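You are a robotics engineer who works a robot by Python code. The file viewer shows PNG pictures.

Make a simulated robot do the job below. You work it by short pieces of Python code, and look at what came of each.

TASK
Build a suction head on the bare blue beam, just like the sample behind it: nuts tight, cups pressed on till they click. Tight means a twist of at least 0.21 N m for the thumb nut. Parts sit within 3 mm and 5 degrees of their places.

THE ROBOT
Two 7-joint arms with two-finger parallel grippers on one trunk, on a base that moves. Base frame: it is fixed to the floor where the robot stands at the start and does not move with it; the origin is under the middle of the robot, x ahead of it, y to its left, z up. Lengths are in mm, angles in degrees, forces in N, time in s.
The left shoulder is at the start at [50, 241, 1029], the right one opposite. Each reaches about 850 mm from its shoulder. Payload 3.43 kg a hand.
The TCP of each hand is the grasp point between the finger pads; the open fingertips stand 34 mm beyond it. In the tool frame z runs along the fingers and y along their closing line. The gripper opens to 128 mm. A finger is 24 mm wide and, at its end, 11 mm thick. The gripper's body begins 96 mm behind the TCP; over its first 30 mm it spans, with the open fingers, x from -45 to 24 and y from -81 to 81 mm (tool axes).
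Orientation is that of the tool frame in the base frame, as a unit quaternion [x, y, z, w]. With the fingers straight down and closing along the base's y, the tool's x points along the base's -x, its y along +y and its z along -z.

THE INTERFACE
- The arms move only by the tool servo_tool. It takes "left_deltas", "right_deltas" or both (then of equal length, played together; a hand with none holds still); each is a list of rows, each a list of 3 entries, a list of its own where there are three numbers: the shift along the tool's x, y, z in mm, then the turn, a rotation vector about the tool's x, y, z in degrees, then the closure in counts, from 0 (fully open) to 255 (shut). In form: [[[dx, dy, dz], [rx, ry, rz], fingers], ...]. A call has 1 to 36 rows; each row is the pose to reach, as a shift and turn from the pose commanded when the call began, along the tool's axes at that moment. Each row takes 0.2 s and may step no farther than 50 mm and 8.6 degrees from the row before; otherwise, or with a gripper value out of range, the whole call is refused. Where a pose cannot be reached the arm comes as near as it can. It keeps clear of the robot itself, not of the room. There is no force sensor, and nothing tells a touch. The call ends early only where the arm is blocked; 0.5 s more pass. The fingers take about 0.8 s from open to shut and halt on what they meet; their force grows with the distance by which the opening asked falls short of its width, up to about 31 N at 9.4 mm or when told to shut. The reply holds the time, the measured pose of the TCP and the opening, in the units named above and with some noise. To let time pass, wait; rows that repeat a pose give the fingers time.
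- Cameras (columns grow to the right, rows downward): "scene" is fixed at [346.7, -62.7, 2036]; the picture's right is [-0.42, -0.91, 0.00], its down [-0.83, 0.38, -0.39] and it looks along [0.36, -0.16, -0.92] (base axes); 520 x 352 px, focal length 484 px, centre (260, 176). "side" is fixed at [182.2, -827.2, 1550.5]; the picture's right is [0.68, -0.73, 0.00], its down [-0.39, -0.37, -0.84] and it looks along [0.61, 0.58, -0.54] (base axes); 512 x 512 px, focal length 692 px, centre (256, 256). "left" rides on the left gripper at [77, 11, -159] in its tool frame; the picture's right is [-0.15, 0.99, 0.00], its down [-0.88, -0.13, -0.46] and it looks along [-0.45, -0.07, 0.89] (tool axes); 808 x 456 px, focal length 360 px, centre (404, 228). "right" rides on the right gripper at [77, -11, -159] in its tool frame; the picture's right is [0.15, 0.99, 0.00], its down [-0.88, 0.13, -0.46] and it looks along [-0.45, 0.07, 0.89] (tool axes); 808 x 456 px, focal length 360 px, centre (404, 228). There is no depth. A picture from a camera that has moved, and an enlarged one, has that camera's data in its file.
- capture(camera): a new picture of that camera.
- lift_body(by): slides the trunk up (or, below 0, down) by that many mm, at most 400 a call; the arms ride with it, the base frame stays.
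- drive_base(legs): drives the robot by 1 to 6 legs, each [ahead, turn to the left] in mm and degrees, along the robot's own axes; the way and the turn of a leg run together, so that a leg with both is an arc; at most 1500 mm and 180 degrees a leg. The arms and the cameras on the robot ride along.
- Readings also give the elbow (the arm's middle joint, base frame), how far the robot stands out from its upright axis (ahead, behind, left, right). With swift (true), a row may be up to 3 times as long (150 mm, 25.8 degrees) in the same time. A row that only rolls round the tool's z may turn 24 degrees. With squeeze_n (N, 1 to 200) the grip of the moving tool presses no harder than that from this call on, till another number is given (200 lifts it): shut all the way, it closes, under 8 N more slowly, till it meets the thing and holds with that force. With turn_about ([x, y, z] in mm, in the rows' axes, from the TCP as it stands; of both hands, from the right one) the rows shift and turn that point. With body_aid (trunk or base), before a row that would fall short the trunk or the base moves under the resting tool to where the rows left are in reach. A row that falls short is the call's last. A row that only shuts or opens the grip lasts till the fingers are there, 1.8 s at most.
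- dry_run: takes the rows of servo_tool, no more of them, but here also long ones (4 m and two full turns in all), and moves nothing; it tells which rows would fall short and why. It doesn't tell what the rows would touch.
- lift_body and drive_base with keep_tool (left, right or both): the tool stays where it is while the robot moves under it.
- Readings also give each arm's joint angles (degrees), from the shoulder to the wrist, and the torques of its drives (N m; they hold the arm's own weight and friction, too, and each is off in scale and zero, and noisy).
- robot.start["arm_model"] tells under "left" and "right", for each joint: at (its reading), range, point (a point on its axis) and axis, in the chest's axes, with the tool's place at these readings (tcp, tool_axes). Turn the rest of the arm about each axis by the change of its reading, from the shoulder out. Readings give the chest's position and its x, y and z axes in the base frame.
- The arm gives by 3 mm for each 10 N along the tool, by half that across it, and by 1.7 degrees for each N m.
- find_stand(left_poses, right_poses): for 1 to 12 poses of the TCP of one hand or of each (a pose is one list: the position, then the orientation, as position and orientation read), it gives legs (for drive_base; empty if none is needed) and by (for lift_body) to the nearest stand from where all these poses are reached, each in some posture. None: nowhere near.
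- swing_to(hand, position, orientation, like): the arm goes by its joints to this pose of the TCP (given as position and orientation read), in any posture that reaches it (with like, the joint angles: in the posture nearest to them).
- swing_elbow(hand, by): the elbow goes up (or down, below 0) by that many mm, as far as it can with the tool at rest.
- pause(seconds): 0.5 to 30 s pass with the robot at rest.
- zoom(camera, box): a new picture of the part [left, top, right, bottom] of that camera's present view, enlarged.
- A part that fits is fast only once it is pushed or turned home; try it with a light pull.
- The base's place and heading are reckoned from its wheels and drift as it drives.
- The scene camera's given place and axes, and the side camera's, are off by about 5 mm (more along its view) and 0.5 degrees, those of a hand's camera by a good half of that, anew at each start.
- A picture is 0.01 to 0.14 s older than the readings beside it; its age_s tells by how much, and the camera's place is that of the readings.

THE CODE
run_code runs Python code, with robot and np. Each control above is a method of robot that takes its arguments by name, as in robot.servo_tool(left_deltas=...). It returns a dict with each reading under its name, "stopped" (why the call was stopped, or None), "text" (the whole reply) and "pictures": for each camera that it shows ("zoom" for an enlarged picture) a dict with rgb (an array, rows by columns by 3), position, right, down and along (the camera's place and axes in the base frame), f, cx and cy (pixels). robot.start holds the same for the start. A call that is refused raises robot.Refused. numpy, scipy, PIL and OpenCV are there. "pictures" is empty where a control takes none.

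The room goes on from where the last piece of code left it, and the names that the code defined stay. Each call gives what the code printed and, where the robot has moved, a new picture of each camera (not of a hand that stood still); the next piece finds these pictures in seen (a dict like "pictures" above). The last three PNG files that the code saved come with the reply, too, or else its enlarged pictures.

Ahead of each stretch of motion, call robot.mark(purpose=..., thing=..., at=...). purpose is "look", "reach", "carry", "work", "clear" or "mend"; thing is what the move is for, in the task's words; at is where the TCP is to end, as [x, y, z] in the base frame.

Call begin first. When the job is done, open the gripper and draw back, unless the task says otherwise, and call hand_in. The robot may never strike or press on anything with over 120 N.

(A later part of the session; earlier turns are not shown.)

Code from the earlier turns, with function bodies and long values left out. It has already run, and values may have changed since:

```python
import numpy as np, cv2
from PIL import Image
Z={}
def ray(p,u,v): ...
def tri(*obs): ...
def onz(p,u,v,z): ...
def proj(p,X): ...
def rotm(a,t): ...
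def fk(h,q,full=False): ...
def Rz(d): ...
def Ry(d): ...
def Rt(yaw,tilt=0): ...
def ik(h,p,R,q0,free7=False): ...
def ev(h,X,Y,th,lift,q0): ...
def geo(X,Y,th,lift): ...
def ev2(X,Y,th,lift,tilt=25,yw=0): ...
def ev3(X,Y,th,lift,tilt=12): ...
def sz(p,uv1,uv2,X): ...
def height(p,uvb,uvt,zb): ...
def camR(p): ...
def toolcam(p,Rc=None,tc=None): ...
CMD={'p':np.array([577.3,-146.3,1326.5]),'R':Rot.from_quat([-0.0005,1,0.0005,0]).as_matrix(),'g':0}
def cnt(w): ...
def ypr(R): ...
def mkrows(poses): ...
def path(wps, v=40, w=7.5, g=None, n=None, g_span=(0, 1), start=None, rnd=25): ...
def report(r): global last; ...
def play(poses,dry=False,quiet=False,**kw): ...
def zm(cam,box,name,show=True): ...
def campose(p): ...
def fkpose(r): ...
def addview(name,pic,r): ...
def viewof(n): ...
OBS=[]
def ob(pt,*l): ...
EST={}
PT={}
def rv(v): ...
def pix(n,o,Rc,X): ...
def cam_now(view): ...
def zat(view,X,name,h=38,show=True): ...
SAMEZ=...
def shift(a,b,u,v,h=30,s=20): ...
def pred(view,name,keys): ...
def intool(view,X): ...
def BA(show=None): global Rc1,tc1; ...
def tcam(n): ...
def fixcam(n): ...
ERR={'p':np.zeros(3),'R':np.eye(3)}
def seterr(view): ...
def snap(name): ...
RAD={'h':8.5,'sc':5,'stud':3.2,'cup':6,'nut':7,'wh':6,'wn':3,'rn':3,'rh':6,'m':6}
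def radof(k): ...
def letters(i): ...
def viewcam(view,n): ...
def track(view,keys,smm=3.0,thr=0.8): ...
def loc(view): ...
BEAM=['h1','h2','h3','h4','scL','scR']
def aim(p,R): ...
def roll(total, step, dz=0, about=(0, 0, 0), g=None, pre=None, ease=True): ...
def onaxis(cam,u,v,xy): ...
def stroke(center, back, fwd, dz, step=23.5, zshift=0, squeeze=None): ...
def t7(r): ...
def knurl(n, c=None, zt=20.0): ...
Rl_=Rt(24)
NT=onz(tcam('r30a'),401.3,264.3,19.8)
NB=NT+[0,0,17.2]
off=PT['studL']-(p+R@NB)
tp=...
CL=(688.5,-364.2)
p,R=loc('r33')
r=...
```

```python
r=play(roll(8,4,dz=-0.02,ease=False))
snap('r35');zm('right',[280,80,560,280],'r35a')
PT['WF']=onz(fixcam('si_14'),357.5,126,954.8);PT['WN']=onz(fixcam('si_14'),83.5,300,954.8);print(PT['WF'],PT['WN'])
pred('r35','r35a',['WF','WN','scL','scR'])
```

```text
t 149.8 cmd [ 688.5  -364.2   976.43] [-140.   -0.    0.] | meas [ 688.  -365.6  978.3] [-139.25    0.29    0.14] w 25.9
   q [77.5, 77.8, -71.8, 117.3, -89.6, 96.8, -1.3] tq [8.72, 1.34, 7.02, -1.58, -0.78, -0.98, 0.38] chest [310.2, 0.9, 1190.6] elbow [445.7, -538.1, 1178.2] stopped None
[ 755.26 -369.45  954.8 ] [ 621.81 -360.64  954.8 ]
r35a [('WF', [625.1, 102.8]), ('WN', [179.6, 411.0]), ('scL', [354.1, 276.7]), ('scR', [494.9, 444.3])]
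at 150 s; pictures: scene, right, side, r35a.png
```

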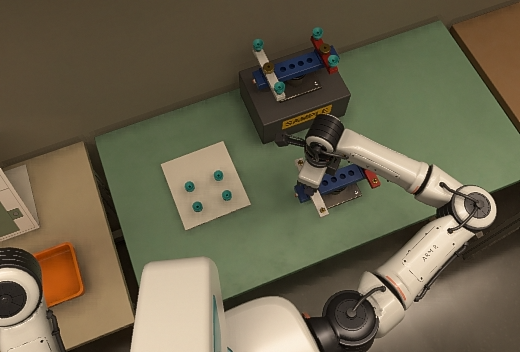

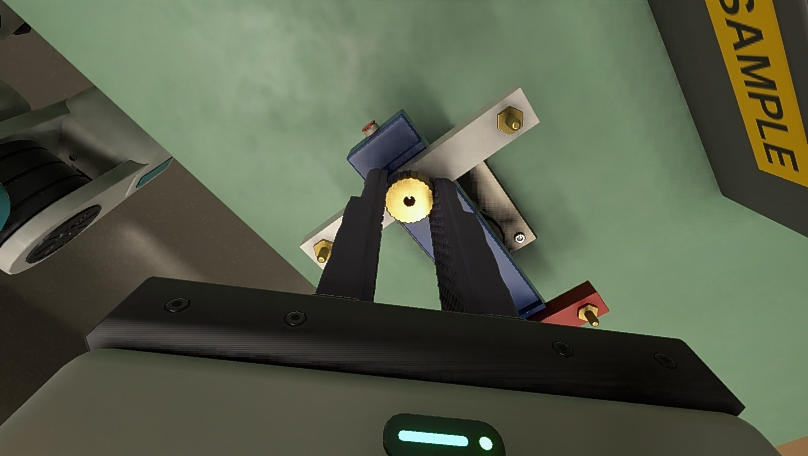

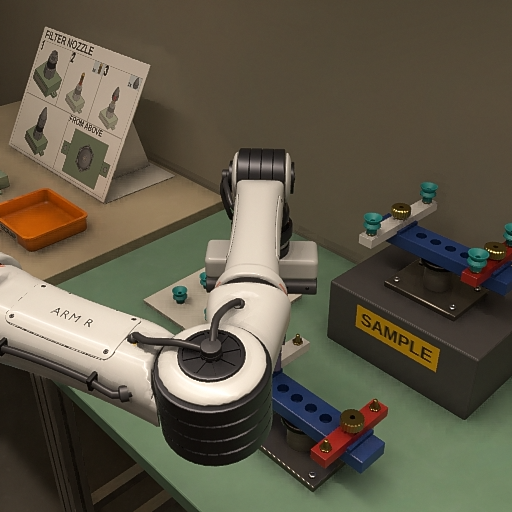

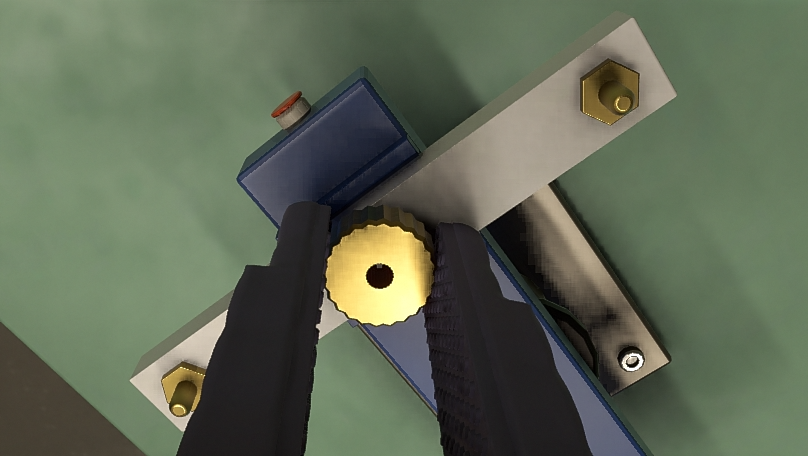

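```python
zm('right',[340,150,480,250],'r35b')
def teeth(n,c):
    cam=tcam(n);C=onz(cam,*c,20.);a=np.radians(np.arange(0,360,.5));g=Z[n]['rgb'].astype(np.float32)[...,0];out=[]
    for rad in np.arange(12.6,14.0,.1):
        uv=np.array([proj(cam,C+[rad*np.cos(t),rad*np.sin(t),0]) for t in a]);out.append(cv2.remap(g,uv[None,:,0].astype(np.float32),uv[None,:,1].astype(np.float32),cv2.INTER_LINEAR)[0])
    s=np.mean(out,0);w=np.cos(a)**4;F=np.sum((s-(s*w).sum()/w.sum())*w*np.exp(-1j*24*a));return C,round(-np.degrees(np.angle(F))/24,2),round(abs(F))
print(teeth('r34a',(401.5,230)),teeth('r35b',(401.5,235)))
Image.fromarray(np.hstack([Z['r34a']['rgb'][60:370,250:560],Z['r35b']['rgb'][60:370,250:560]])).resize((1240,620)).save('cmp.png')
```

```text
(array([ 1.2 , -0.05, 20.  ]), np.float64(-2.58), 3250) (array([ 0.56,  0.05, 20.  ]), np.float64(-4.97), 2933)
at 150 s; pictures: r35b.png, cmp.png
```

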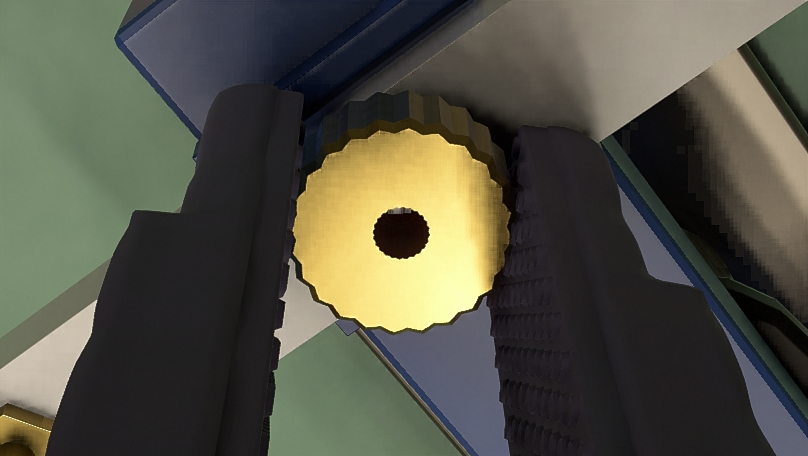

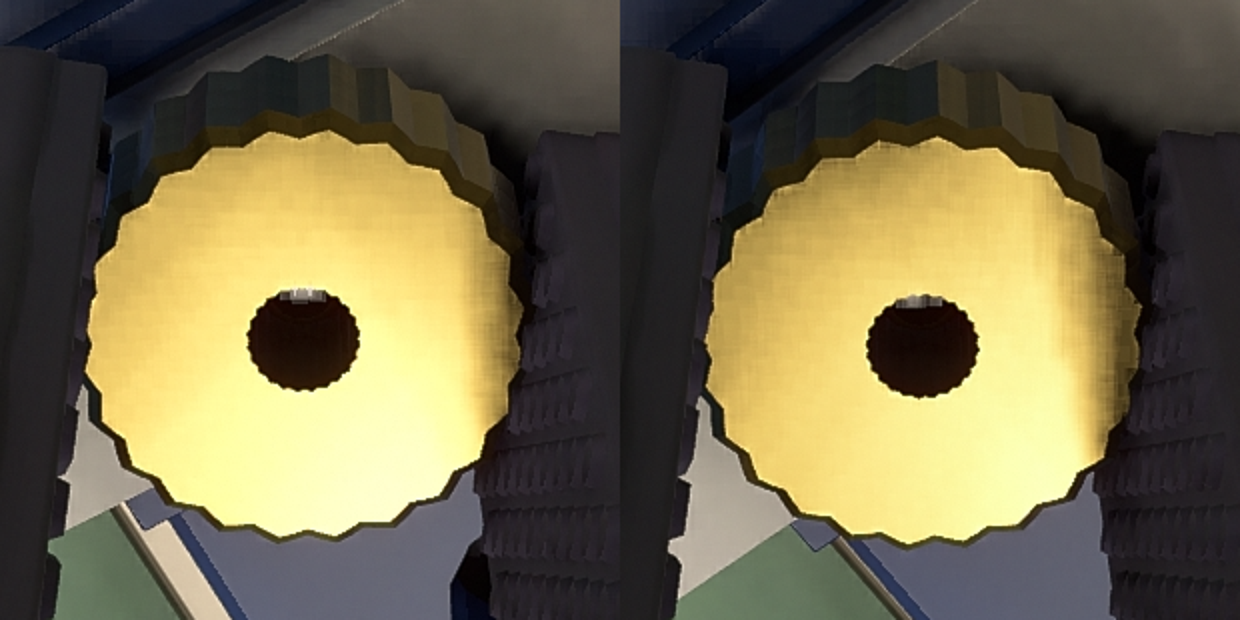

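```python
r=play(roll(12,6,dz=-0.02,ease=False))
zm('right',[340,150,480,250],'r36b');print(teeth('r36b',(401.5,236)))
snap('r36');zm('right',[280,80,620,340],'r36a');pred('r36','r36a',['WF','WN','RF'])
```

```text
t 150.5 cmd [ 688.5  -364.2   976.41] [-152.   -0.    0.] | meas [ 690.  -364.2  976.7] [-151.51    0.44   -0.11] w 26.8
   q [79.3, 77.6, -74.2, 117.0, -89.4, 96.3, 10.9] tq [9.08, 1.17, 6.63, -1.6, -0.74, -0.47, 0.4] chest [310.4, 0.1, 1192.8] elbow [450.8, -539.4, 1180.9] stopped None
(array([ 0.43,  0.07, 20.  ]), np.float64(3.83), 663)
r36a [('WF', [490.5, 47.7]), ('WN', [209.0, 344.4]), ('RF', [724.8, 373.6])]
at 150 s; pictures: scene, right, side, r36b.png, r36a.png
```

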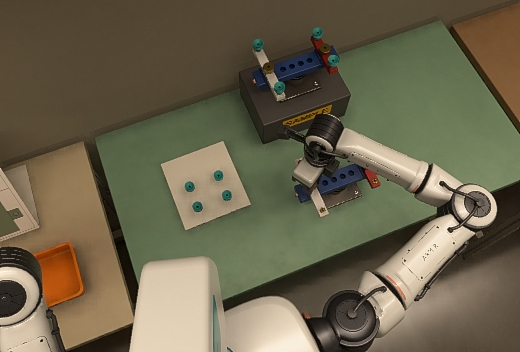

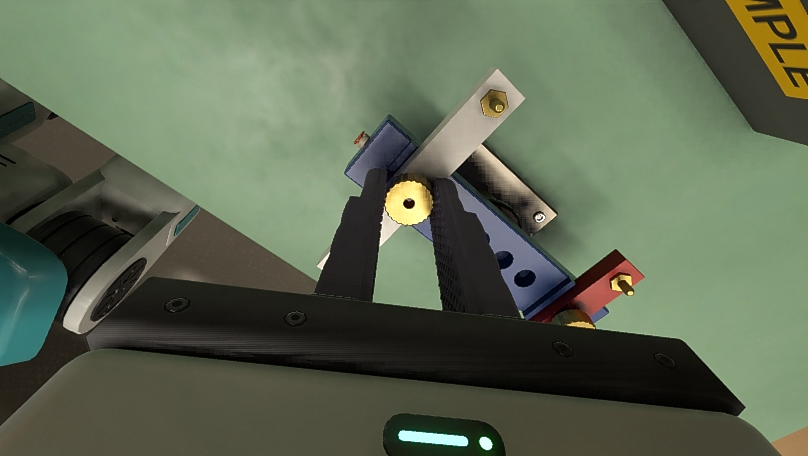

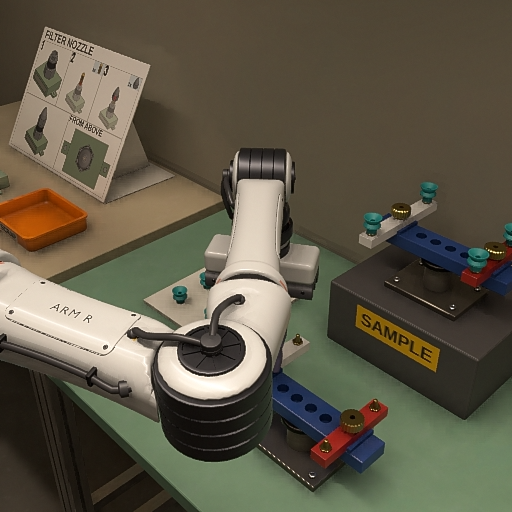

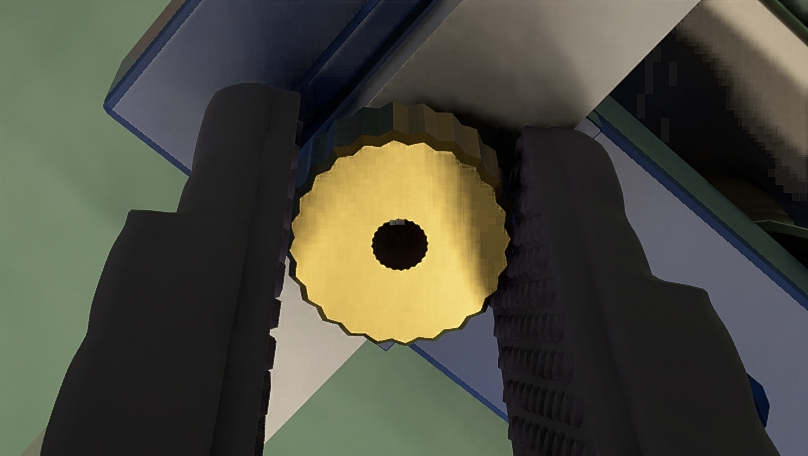

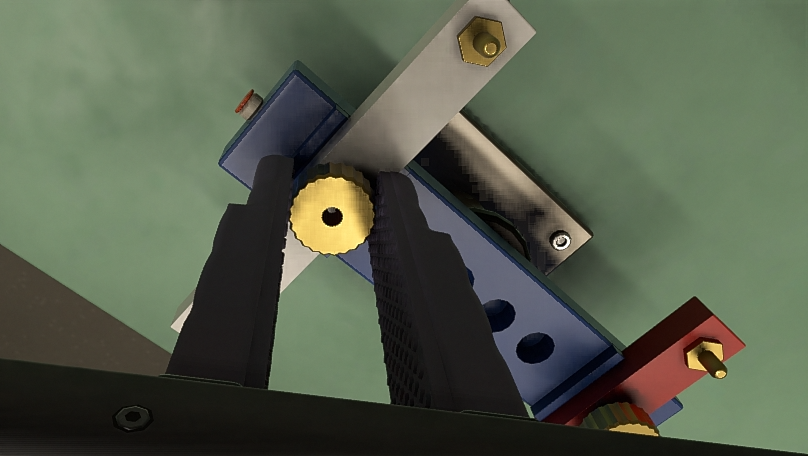

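```python
ob('WF',('r35a',622.5,103.5),('r36a',490.5,47.7));ob('WN',('r35a',177,409));ob('RF',('r36a',720,373.5));ob('h4',('r36a',535,347.5))
ob('scFR',('r35a',631.5,359),('r36a',561.5,241))
robot.mark(purpose='clear',thing='thumb nut',at=[688,-364,1030])
GC=cnt(39);Rc_=Rt(-154)
r=play([(CMD['p'],CMD['R'],GC)])
ERR['p']=np.array([0.6,-1.2,0.2])
c=PT['cup2']
pp=path([(CMD['p']+[0,0,50],Rc_),([775,-250,1010],Rc_),aim([c[0],c[1],925],Rc_)],v=38,g=GC,rnd=30)
play(pp+path([([c[0],c[1],897],Rc_)],start=pp[-1]),dry=True)
robot.mark(purpose='reach',thing='cup',at=[c[0],c[1],897])
r=play(pp)
snap('r37');track('r37',['cup1','cup2','cup3','cup4','mfl','mfr','mnr','mnl']);loc('r37')
zm('right',[200,60,520,300],'r37a');pred('r37','r37a',['cup1','cup2','cup3','cup4'])
zm('side',[200,300,340,440],'si_37')
```

```text
t 151.2 cmd [ 688.5  -364.2   976.41] [-152.   -0.    0.] | meas [ 689.6 -365.3  977.2] [-152.23    0.19    0.31] w 38.6
   q [79.3, 77.7, -74.1, 117.3, -89.8, 96.1, 11.5] tq [8.44, 1.45, 5.84, 0.02, -0.07, -0.09, 0.06] chest [310.6, -0.2, 1192.7] elbow [448.9, -537.1, 1182.4] stopped None
14 every row is in reach
t 153.8 cmd [ 838.06 -176.63  924.8 ] [-154.   -0.    0.] | meas [ 839.9 -178.1  924.8] [-153.76    0.22   -0.05] w 38.6
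   q [80.6, 33.1, -80.8, 82.9, -98.2, 93.2, 23.0] tq [14.78, 0.34, 6.2, 0.92, -0.09, -0.09, 0.05] chest [310.4, 1.7, 1189.2] elbow [630.7, -391.8, 1147.5] stopped None
r37 [('cup1', [-0.46, 0.91], 0.94), ('cup2', [-0.24, 1.06], 0.93), ('cup3', [-0.1, 0.93], 0.95), ('cup4', 'no', 0.34), ('mfr', [-0.52, 0.42], 0.98), ('mnr', 'no', 0.8), ('mnl', [-0.65, 0.56], 0.97)]
r37 [ 840.06 -178.49  924.68] [-153.76    0.15   -0.12] n 5 rms 1.46
r37a [('cup1', [277.8, 83.5]), ('cup2', [492.7, 236.9]), ('cup3', [188.6, 236.0]), ('cup4', [391.9, 361.9])]
at 154 s; pictures: scene, right, side, r37a.png, si_37.png
```

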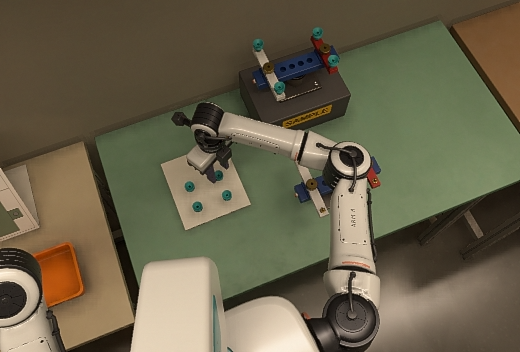

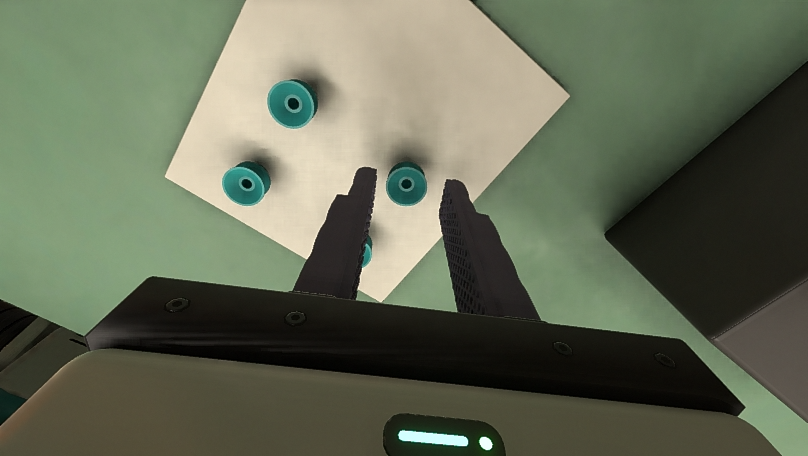

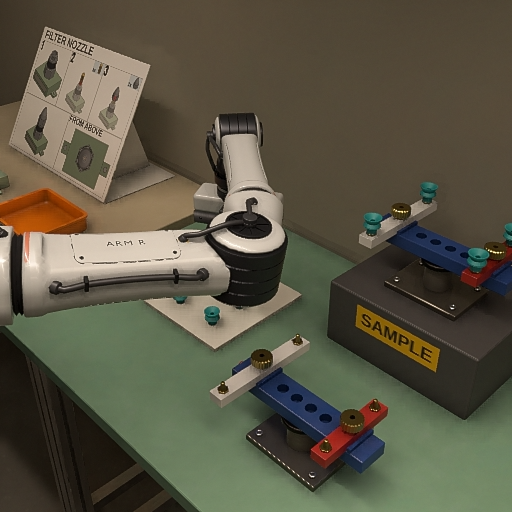

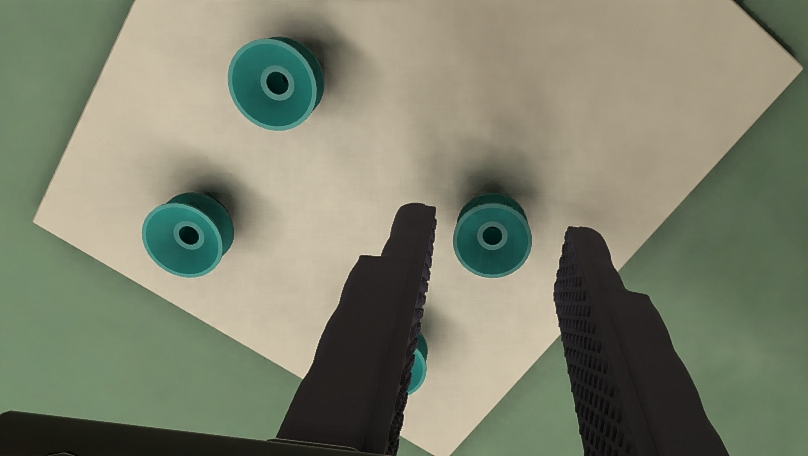

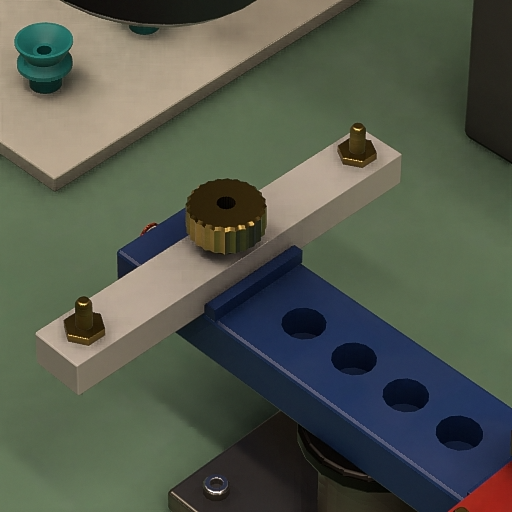

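```python
ob('cup1',('r37a',277.3,83));ob('cup2',('r37a',492.3,235.7));ob('cup3',('r37a',189,235))
ob('WF',('si_37',357.5,126));ob('WN',('si_37',83.5,300));ob('RF',('si_28',402.5,142.5));ob('RN',('si_28',120,371))
SAMEZ+=[('WF','WN',0),('RF','RN',0),('WF','RF',0)]
BA(show=['r37','cup1','cup2','cup3','cup4','WF','WN','RF','RN','studL','studR','mfr'])
print('nut L top',onaxis(fixcam('si_37'),226,202.5,PT['studL']),'nut R top',onaxis(fixcam('si_28'),269.3,240,PT['studR']))
seterr('r37')
```

```text
rms 0.43 ext [ 0.43 -3.05 -3.74  0.03 -0.24 -0.17] fing [0.06 0.6  0.1 ] side [ 4.04  4.35 -0.85  0.01  0.22 -0.27]
r37 [ 839.8  -178.34  924.62] [-153.79    0.17   -0.03] [ 0.22 -0.77 -0.13  0.01  0.02 -0.01]
RF [ 724.05 -517.07  954.56] [0.28 0.25 0.41]
RN [ 634.21 -512.13  954.45] [0.27 0.27 0.42]
WF [ 755.42 -369.62  954.63] [0.36 0.34 0.47]
WN [ 621.73 -360.33  954.57] [0.42 0.4  0.5 ]
cup1 [841.75 -97.7  875.12] [0.27 0.25 0.46]
cup2 [ 838.64 -177.61  875.04] [0.24 0.23 0.44]
cup3 [781.88 -95.27 875.04] [0.28 0.25 0.46]
cup4 [ 778.67 -175.13  874.96] [0.24 0.24 0.45]
mfr [ 935.97 -231.18  856.21] [0.31 0.33 0.52]
studL [ 688.32 -364.8   949.4 ] [0.23 0.22 0.4 ]
studR [ 679.86 -514.7   949.22] [0.27 0.25 0.41]
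nut L top (np.float64(957.7965757850776), -0.004252259623078829) nut R top (np.float64(957.729416232888), -0.0021063396978730255)
err [ 1.74 -1.7  -0.18] [-0.05  0.17  0.21]
at 154 s; pictures: none, as the robot has not moved
```

```python
MAT=['cup1','cup2','cup3','cup4','mfl','mfr','mnr','mnl']
def pick(k,view):
    c=PT[k]
    r=play(path([aim(c+[0,0,21.5],Rc_)],v=14))
    r=play([(CMD['p'],CMD['R'],255)])
    snap(view);track(view,MAT);loc(view);it=intool(view,c);print('cup in tool',it);MAT.remove(k)
    zm('right',[340,150,480,250],view+'a')
    return r,it
r,it=pick('cup2','r38');CZ=it[2]
def carry(n,err,via,clear=9):
    tp=PT[n]+[0,0,CZ+18.8+clear]-np.array(err)
    return path([(CMD['p']+[0,0,60],Rc_),(via,Rc_),(tp+[3,10,24],Rc_),(tp,Rc_)],v=38,rnd=30),tp
pp,tp=carry('RF',[0.5,-0.5,0.7],[770,-300,1032])
play(pp,dry=True)
if 21<r['right_grip_width']<28:
    robot.mark(purpose='carry',thing='cup',at=list(tp-[0,0,20]))
    r=play(pp);snap('r39');track('r39',BEAM,thr=.75);p,R=loc('r39')
    zm('right',[130,60,520,320],'r39a');pred('r39','r39a',['RF','RN','WF']+BEAM);zm('side',[335,355,415,435],'si_39')
```

```text
t 155.1 cmd [ 836.9  -175.91  896.72] [-154.   -0.    0.] | meas [ 838.  -178.4  897.2] [-153.76    0.11   -0.03] w 38.6
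   q [78.0, 33.2, -81.9, 82.8, -100.1, 90.3, 23.0] tq [14.81, 0.31, 6.32, 1.14, -0.07, -0.07, 0.05] chest [310.4, 1.7, 1189.2] elbow [626.7, -391.4, 1134.8] stopped None
t 156.1 cmd [ 836.9  -175.91  896.72] [-154.   -0.    0.] | meas [ 837.9 -178.3  897.2] [-153.76    0.11   -0.03] w 23.3
   q [78.0, 33.2, -81.9, 82.8, -100.1, 90.3, 23.0] tq [14.77, -0.16, 6.22, 0.66, -0.07, 0.02, -0.01] chest [310.4, 1.7, 1189.2] elbow [629.3, -394.3, 1134.1] stopped None
r38 [('cup1', [-0.18, 0.6], 0.97), ('cup2', [-0.05, 0.23], 0.9), ('cup3', [-0.12, 0.49], 0.98), ('cup4', 'no', 0.23), ('mfr', [-0.23, 0.43], 0.98), ('mnr', 'no', 0.62), ('mnl', [-0.39, 0.54], 0.97)]
r38 [ 837.89 -178.24  896.73] [-153.78    0.03    0.05] n 5 rms 0.80
cup in tool [ 0.96 -0.25 21.69]
15 every row is in reach
t 159.5 cmd [ 723.55 -516.57 1003.36] [-154.   -0.    0.] | meas [ 724.7 -516.9 1005.7] [-153.87    0.11   -0.03] w 23.3
   q [82.8, 81.1, -72.6, 90.0, -91.2, 100.4, -17.2] tq [8.09, 0.99, 6.23, 0.34, -0.08, -0.03, 0.06] chest [310.6, -0.3, 1188.6] elbow [427.2, -541.7, 1188.6] stopped None
r39 [('h1', 'no', 0.59), ('h2', 'no', 0.63), ('h3', 'no', 0.62), ('h4', 'no', 0.65), ('scL', 'no', 0.05), ('scR', 'no', 0.31)]
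r39 [ 724.57 -517.36 1004.19] [-153.87    0.09   -0.03] n 0 rms 0.00
r39a [('RF', [549.1, 217.3]), ('RN', [413.5, 381.3]), ('WF', [176.2, -157.2]), ('h1', [239.9, 107.0]), ('h2', [298.0, 146.8]), ('h3', [353.0, 184.0]), ('h4', [404.8, 219.2]), ('scL', [247.8, 119.7]), ('scR', [414.4, 232.6])]
at 160 s; pictures: scene, right, side, r38a.png, r39a.png, si_39.png
```

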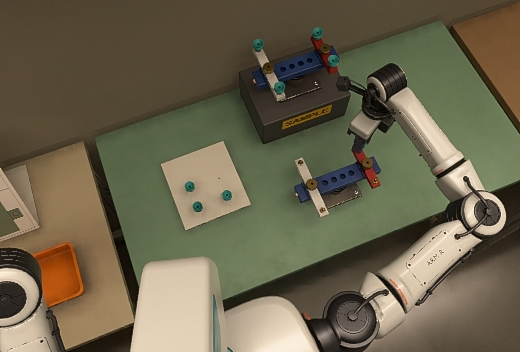

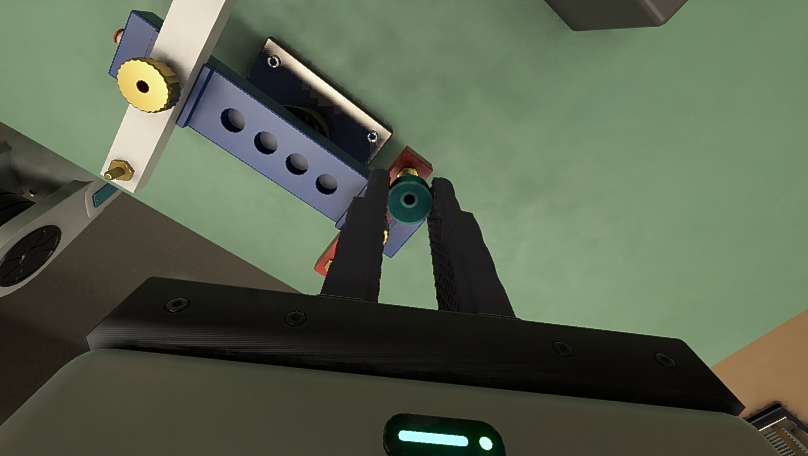

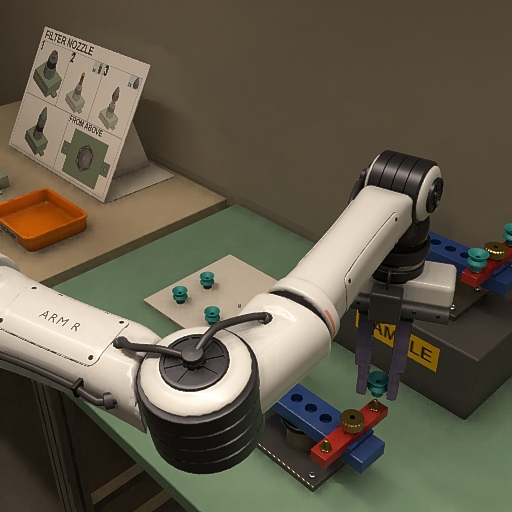

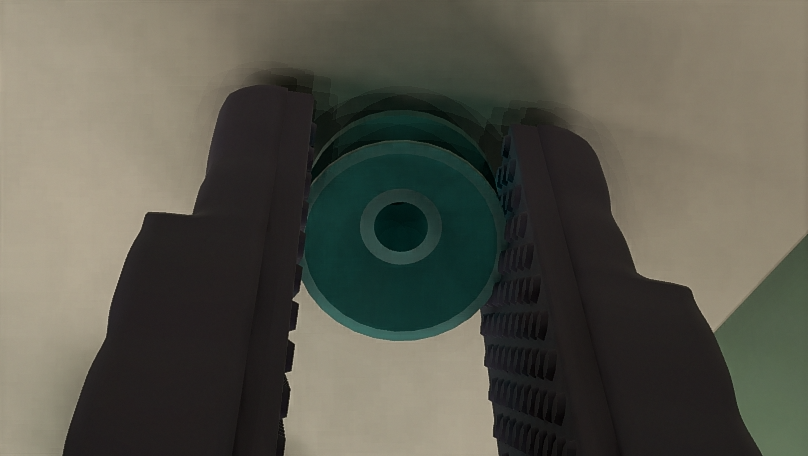

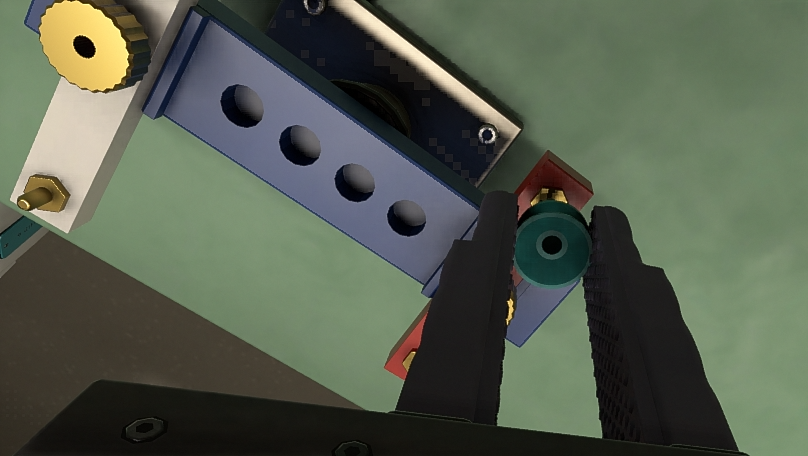

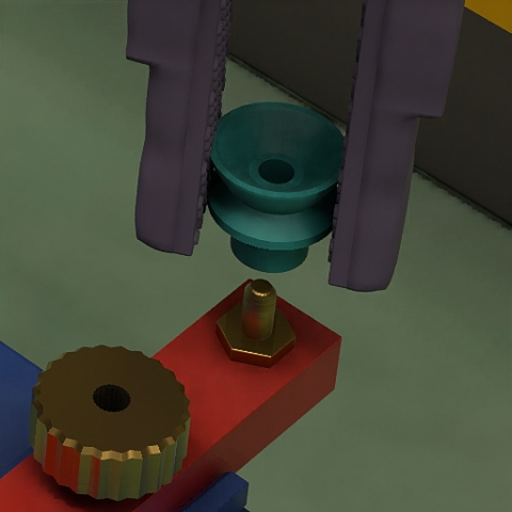

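```python
ob('h1',('r39a',242,105.5));ob('h2',('r39a',300,145));ob('h3',('r39a',355,182.5));ob('h4',('r39a',406.5,218));ob('WN',('r39a',22,204));ob('scFR',('r39a',488.5,134))
PT['nutL']=np.array([688.32,-364.8,957.8]);ob('nutL',('r39a',84.5,46.5),('si_37',226,202.5),('r36a',332,216.5),('r35a',379.5,275.5))
PT['nutR']=np.array([679.86,-514.7,957.73]);ob('nutR',('si_39',111.5,398),('si_28',269.3,240))
ob('RF',('si_39',260.5,287.5))
SAMEZ+=[('nutL','nutR',0)];OBS[:]=[o for o in OBS]
ob('c39',('r39a',552,244.5),('si_39',276.5,171.5))
zm('right',[100,40,400,240],'r39b',False)
ob('nutR',('r27a',399.5,236.5)) if False else None
OBS[:]=[o for o in OBS if o[0]!='nutR'];SAMEZ.pop()
BA(show=['r39','RF','RN','WN','WF','c39','nutL'])
CT=intool('r39',PT['c39']);print('cup floor in tool',CT,onz(tcam('r38a'),401,227,21.7));seterr('r39')
print('nipple - cup floor',PT['RF']-PT['c39'])
c=fixcam('si_39');print('neck bottom',onaxis(c,269.5,247.5,PT['c39']),'hex top',onaxis(c,256.5,328,PT['RF']),'rim',onaxis(c,279,152,PT['c39']))
```

```text
rms 0.42 ext [ 0.39 -3.04 -3.78  0.04 -0.23 -0.18] fing [0.06 0.59 0.05] side [ 4.15  4.13 -1.06  0.02  0.22 -0.26]
r39 [ 724.18 -517.13 1004.68] [-153.89    0.11   -0.07] [-0.39  0.23  0.49  0.03  0.04 -0.02]
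RF [ 724.13 -517.07  954.58] [0.26 0.23 0.41]
RN [ 634.29 -512.16  954.41] [0.26 0.25 0.42]
WF [ 755.3  -369.64  954.69] [0.32 0.31 0.45]
WN [ 621.56 -360.46  954.67] [0.34 0.32 0.45]
c39 [ 725.19 -516.72  983.04] [0.37 0.31 0.51]
nutL [ 688.46 -365.04  957.74] [0.28 0.27 0.49]
cup floor in tool [ 1.14  0.1  21.63] [ 0.89  0.02 21.7 ]
err [ 0.63 -0.56  1.32] [0.01 0.13 0.11]
nipple - cup floor [ -1.07  -0.36 -28.46]
neck bottom (np.float64(964.0550884991562), -0.49847041863509156) hex top (np.float64(944.2568282717408), -0.1893340361321892) rim (np.float64(987.8693882583212), -0.04778928899588754)
at 160 s; pictures: 373_zoom.png
```

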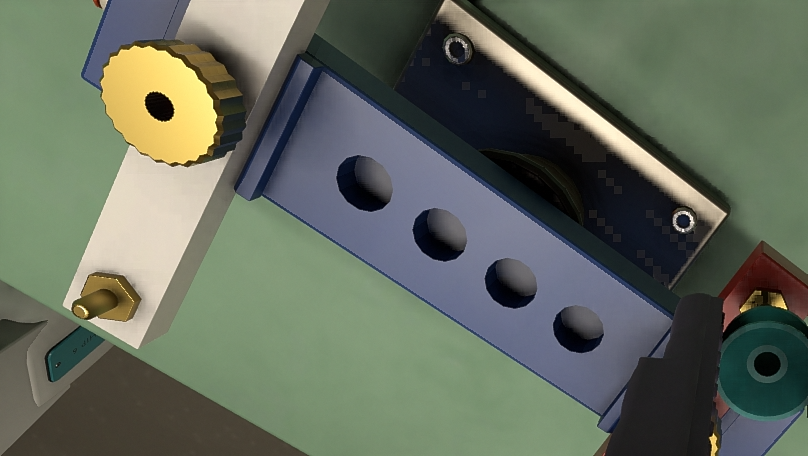

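```python
CT=np.array([1.05,0.05,21.65]);CB=CT+[0,0,19]
B2=['h1','h2','h3','h4','scFR','WN','nutL']
tp=PT['RF']-EST['r39'][3]@CB
r=play(path([aim(tp+[0,0,3],Rc_),aim(tp-[0,0,4],Rc_)],v=5,rnd=1));snap('r40');track('r40',B2,thr=.75);p,R=loc('r40')
print('nipple - cup bottom',PT['RF']-(p+R@CB),'err',p-CMD['p'])
zm('right',[340,150,480,250],'r40a');zm('side',[335,355,415,435],'si_40')
```

```text
t 160.8 cmd [ 722.63 -516.94  989.91] [-154.   -0.    0.] | meas [ 723.8 -517.6  991.8] [-153.76    0.09   -0.14] w 23.3
   q [81.3, 81.5, -73.2, 90.3, -91.2, 98.3, -17.4] tq [7.91, 1.88, 6.25, -0.47, -0.26, -0.11, -0.02] chest [310.5, -0.2, 1188.6] elbow [427.3, -543.6, 1184.3] stopped None
Traceback (most recent call last):
  File "code71", line 5, in <module>
    r=play(path([aim(tp+[0,0,3],Rc_),aim(tp-[0,0,4],Rc_)],v=5,rnd=1));snap('r40');track('r40',B2,thr=.75);p,R=loc('r40')
                                                                                  ~~~~~^^^^^^^^^^^^^^^^^^
  File "code35", line 26, in track
    R=np.round(radof(k)*8)/8
               ~~~~~~~~^~
TypeError: unsupported operand type(s) for *: 'NoneType' and 'int'
at 161 s; pictures: scene, right, side, 379_zoom.png, 380_zoom.png, 381_zoom.png
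```

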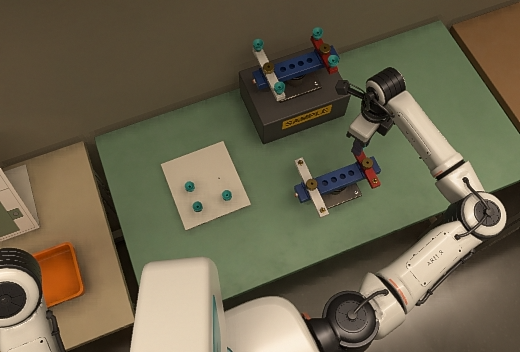

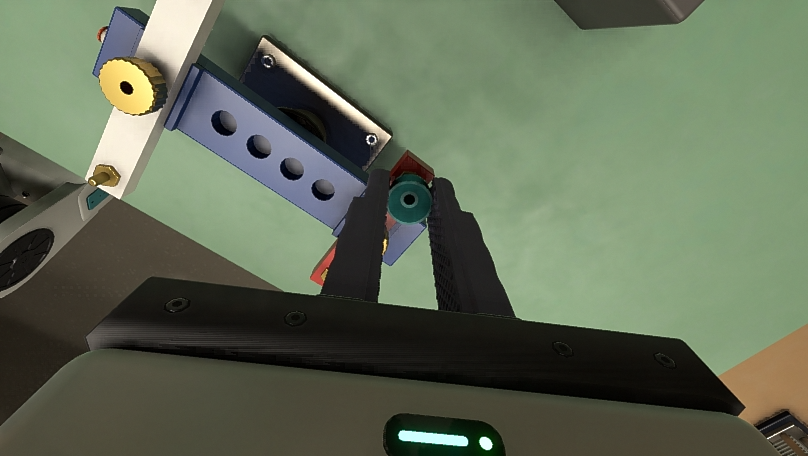

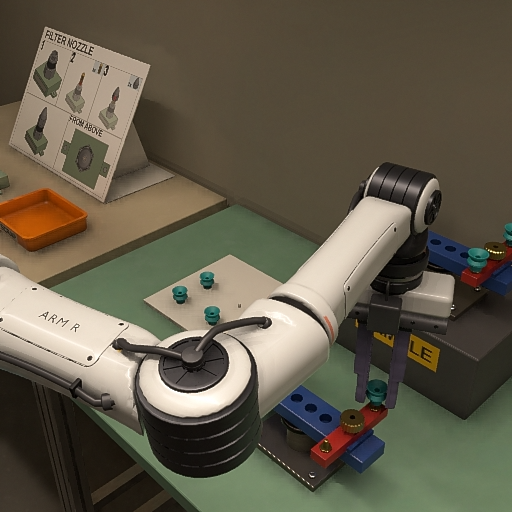

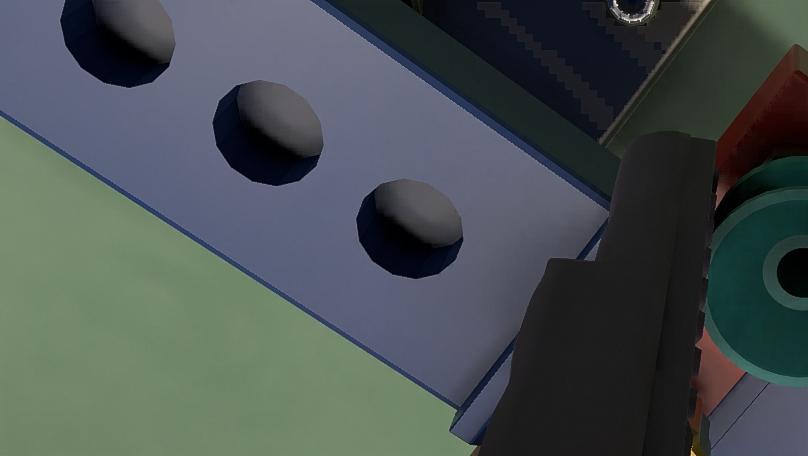

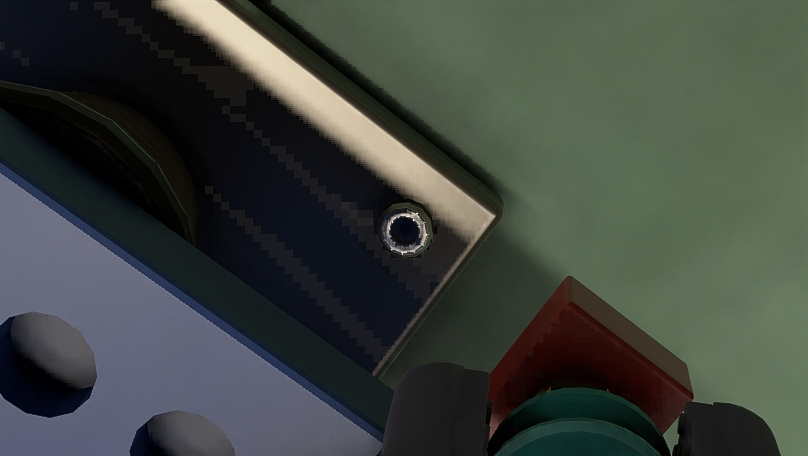

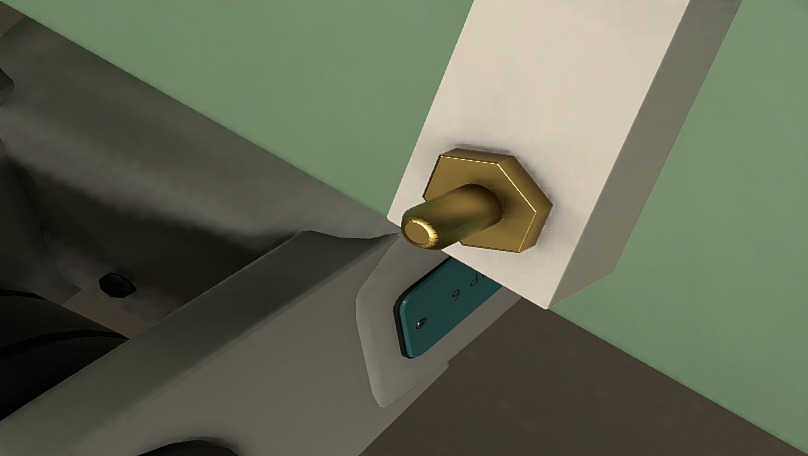

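```python
RAD.update({'W':3,'R':3})
track('r40',['WN','nutL'],thr=.75);p,R=loc('r40')
print('nipple - cup bottom',PT['RF']-(p+R@CB),'err',p-CMD['p'])
zm('right',[340,150,480,250],'r40a');zm('side',[335,355,415,435],'si_40')
print('cup in hand shift',shift('r38a','r40a',401,227,h=45))
```

```text
r40 [('WN', [0.42, -1.38], 0.9), ('nutL', [0.15, -1.21], 0.99)]
r40 [ 723.29 -517.39  991.79] [-153.91    0.11   -0.1 ] n 6 rms 0.54
nipple - cup bottom [-0.02 -0.13  3.45] err [ 0.66 -0.45  1.87]
cup in hand shift [ 0.01 -0.03]
at 161 s; pictures: r40a.png, si_40.png
```

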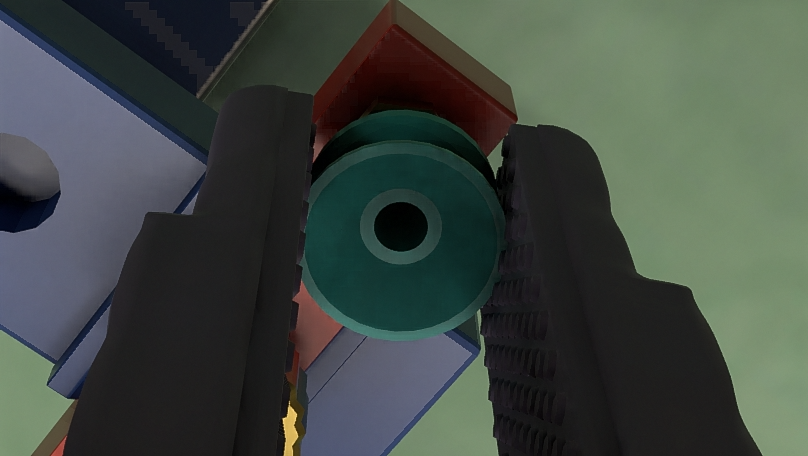

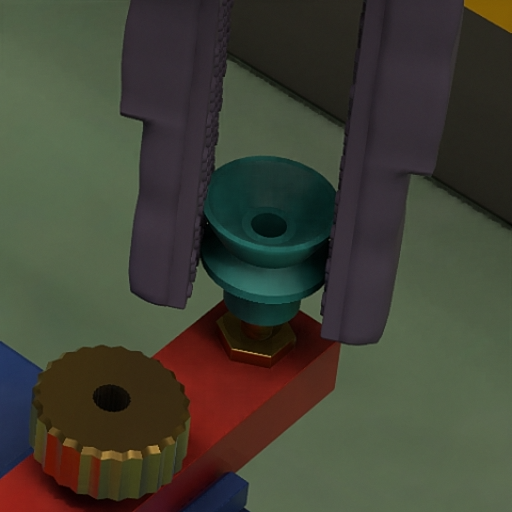

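```python
robot.mark(purpose='work',thing='cup',at=[723.2,-517.5,984.8])
def cupz(n,ref,uv,xy):
    d=shift(ref,n,*uv,h=22,s=45);return onaxis(fixcam(n),uv[0]+d[0],uv[1]+d[1],xy)
r=play(path([([CMD['p'][0],CMD['p'][1],979.5],Rc_)],n=5));snap('r41');track('r41',B2,thr=.75);p,R=loc('r41')
print('nipple - cup bottom',PT['RF']-(p+R@CB),'err',p-CMD['p'])
zm('right',[340,150,480,250],'r41a');zm('side',[335,355,415,435],'si_41')
print('cup in hand shift',shift('r38a','r41a',401,227,h=45),'floor z',cupz('si_40','si_39',(276.5,171.5),PT['RF']),cupz('si_41','si_40',(268.5,224.5),PT['RF']))
```

```text
t 162.0 cmd [ 722.63 -516.94  979.5 ] [-154.   -0.    0.] | meas [ 723.8 -519.   982. ] [-153.98    0.06   -0.25] w 23.6
   q [80.3, 81.7, -73.5, 90.3, -91.1, 96.9, -17.5] tq [5.47, 2.0, 4.48, -0.04, -0.34, 0.03, 0.05] chest [310.0, 0.3, 1189.0] elbow [425.0, -543.6, 1183.1] stopped None
r41 [('h1', [0.82, -0.91], 0.98), ('h2', [0.94, -0.8], 0.98), ('h3', [0.88, -0.77], 0.98), ('h4', [0.76, -0.67], 0.98), ('scFR', 'no', 0.73), ('WN', [0.98, -1.3], 0.84), ('nutL', [0.61, -1.19], 0.98)]
r41 [ 723.08 -517.5   984.  ] [-154.     -0.02   -0.28] n 6 rms 0.53
nipple - cup bottom [ 0.16 -0.17 11.23] err [ 0.45 -0.56  4.5 ]
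cup in hand shift [-0.11  0.96] floor z (np.float64(993.7446826013659), -0.4167043753628105) (np.float64(962.8817337741621), 0.057079467542143866)
at 162 s; pictures: scene, right, side, r41a.png, si_41.png
```

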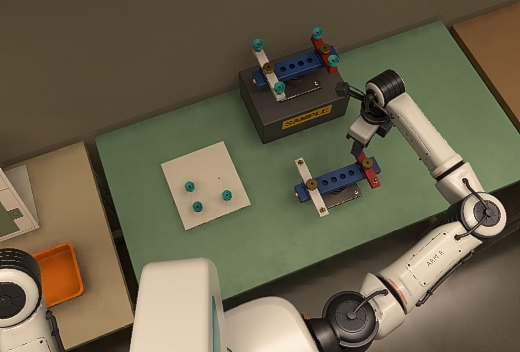

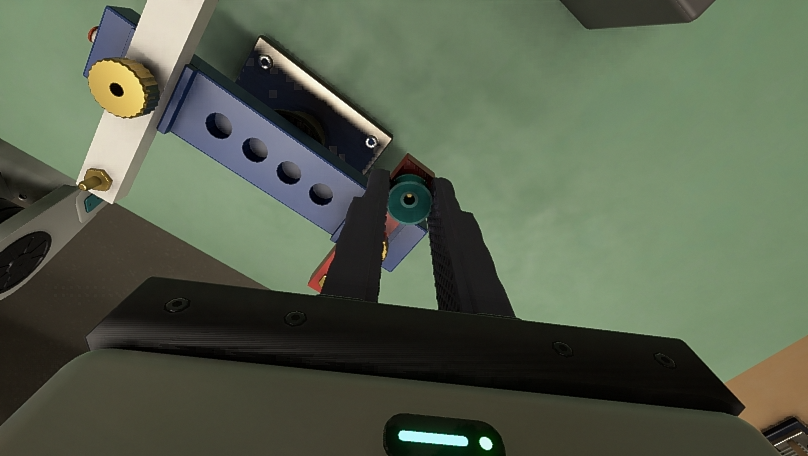

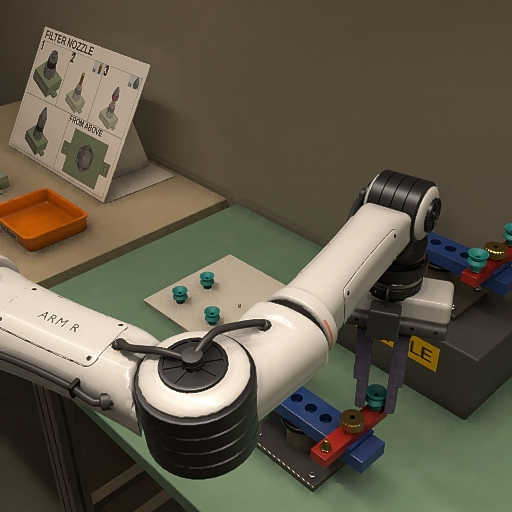

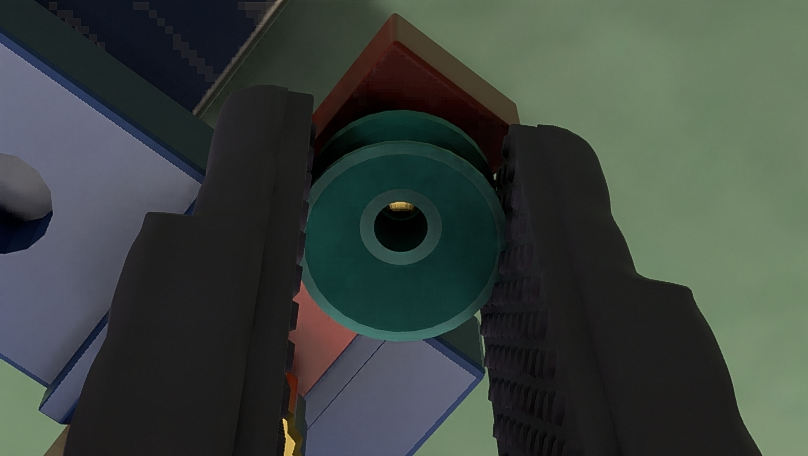

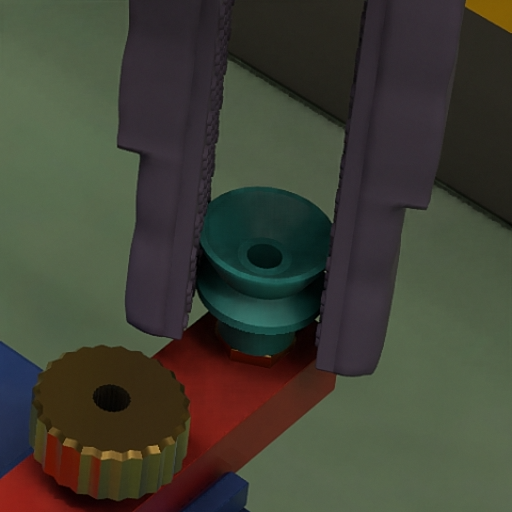

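```python
r=play(path([([CMD['p'][0],CMD['p'][1],985.3],Rc_)],n=3));snap('r42');track('r42',B2,thr=.75);p,R=loc('r42')
print('nipple - cup bottom',PT['RF']-(p+R@CB),'err',p-CMD['p'])
zm('right',[340,150,480,250],'r42a');zm('side',[335,355,415,435],'si_42')
print('cup in hand shift',shift('r38a','r42a',401,227,h=45),'floor z',cupz('si_42','si_40',(268.5,224.5),PT['RF']))
```

```text
t 162.9 cmd [ 722.63 -516.94  985.3 ] [-154.   -0.    0.] | meas [ 723.9 -519.   982. ] [-153.98    0.17   -0.27] w 23.6
   q [80.3, 81.7, -73.4, 90.4, -91.1, 97.1, -17.4] tq [9.49, 3.15, 7.76, -0.71, -0.58, 0.16, -0.07] chest [310.3, 0.0, 1189.0] elbow [425.0, -543.6, 1183.1] stopped None
r42 [('h1', [0.47, -0.74], 0.98), ('h2', [0.6, -0.6], 0.98), ('h3', [0.54, -0.53], 0.98), ('h4', [0.44, -0.43], 0.97), ('scFR', 'no', 0.69), ('WN', [0.67, -1.2], 0.82), ('nutL', [0.24, -1.07], 0.98)]
r42 [ 723.13 -517.54  983.98] [-153.99    0.1    -0.31] n 6 rms 0.56
nipple - cup bottom [ 0.19 -0.12 11.25] err [ 0.5  -0.6  -1.32]
cup in hand shift [-0.11  0.84] floor z (np.float64(962.9138691128147), -0.009356499758579247)
at 163 s; pictures: scene, side, r42a.png, si_42.png
```

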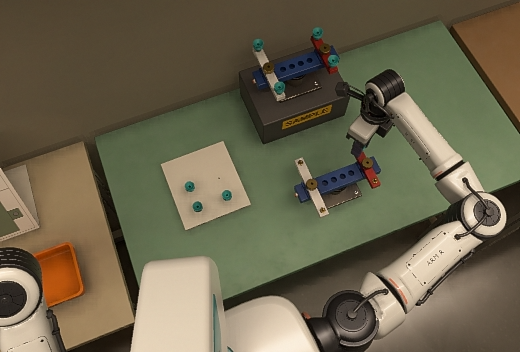

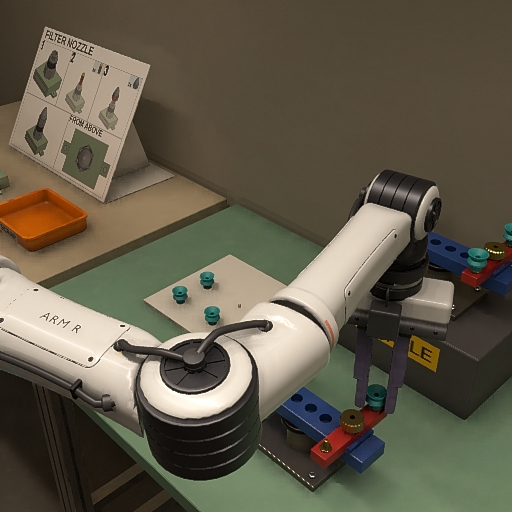

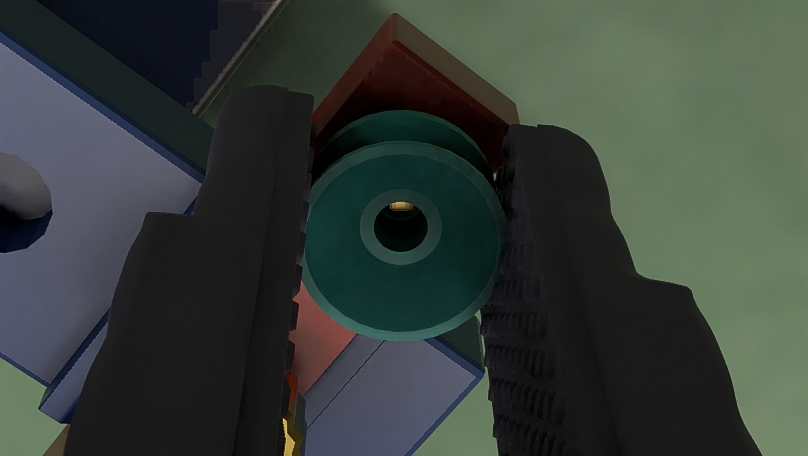

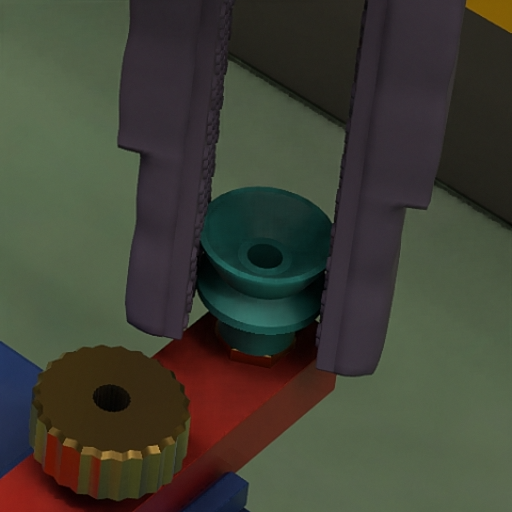

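```python
def fetch(k,view,via):
    robot.mark(purpose='clear',thing='cup',at=list(CMD['p']+[0,0,48]))
    play([(CMD['p'],CMD['R'],GC)])
    ERR['p']=np.array([1.2,-1.8,0.1]);c=PT[k]
    pp=path([(CMD['p']+[0,0,48],Rc_),(via,Rc_),aim([c[0],c[1],926],Rc_)],v=38,g=GC,rnd=28)
    robot.mark(purpose='reach',thing='cup',at=[c[0],c[1],896.5])
    play(pp);snap(view);track(view,MAT);loc(view);seterr(view)
    zat(view,c,view+'a',h=60);pred(view,view+'a',[k])
    return any(o[0]==k and viewof(o[1])==view for o in OBS)
ok=fetch('cup4','r43',[755,-260,1022]);print(ok)
zm('side',[305,365,405,465],'si_43')
```

```text
t 163.7 cmd [ 722.63 -516.94  985.3 ] [-154.   -0.    0.] | meas [ 723.3 -519.1  987. ] [-153.87    0.14    0.09] w 39.5
   q [80.5, 81.7, -73.3, 90.5, -91.5, 97.5, -17.3] tq [8.32, 1.0, 6.22, 0.36, -0.07, -0.07, 0.06] chest [310.1, 0.2, 1189.2] elbow [425.0, -544.3, 1188.0] stopped None
t 166.9 cmd [ 777.49 -173.3   925.9 ] [-154.   -0.    0.] | meas [ 776.1 -174.6  925.4] [-153.87    0.25    0.06] w 39.5
   q [79.7, 39.8, -81.5, 100.2, -97.4, 93.5, 33.7] tq [12.97, 0.26, 6.32, 0.89, -0.04, -0.12, -0.01] chest [309.9, 0.3, 1188.7] elbow [609.7, -423.7, 1147.3] stopped None
r43 [('cup3', [-0.38, -0.12], 0.96), ('cup4', [-0.5, -0.12], 0.86), ('mnr', [-0.72, -0.01], 0.98), ('mnl', [-0.6, 0.05], 0.98)]
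r43 [ 776.71 -174.11  924.89] [-153.8     0.17    0.16] n 4 rms 0.47
err [-0.77 -0.82 -1.01] [-0.22  0.09  0.2 ]
r43a [('cup4', [404.1, 227.9])]
True
at 167 s; pictures: scene, right, side, r43a.png, si_43.png
```

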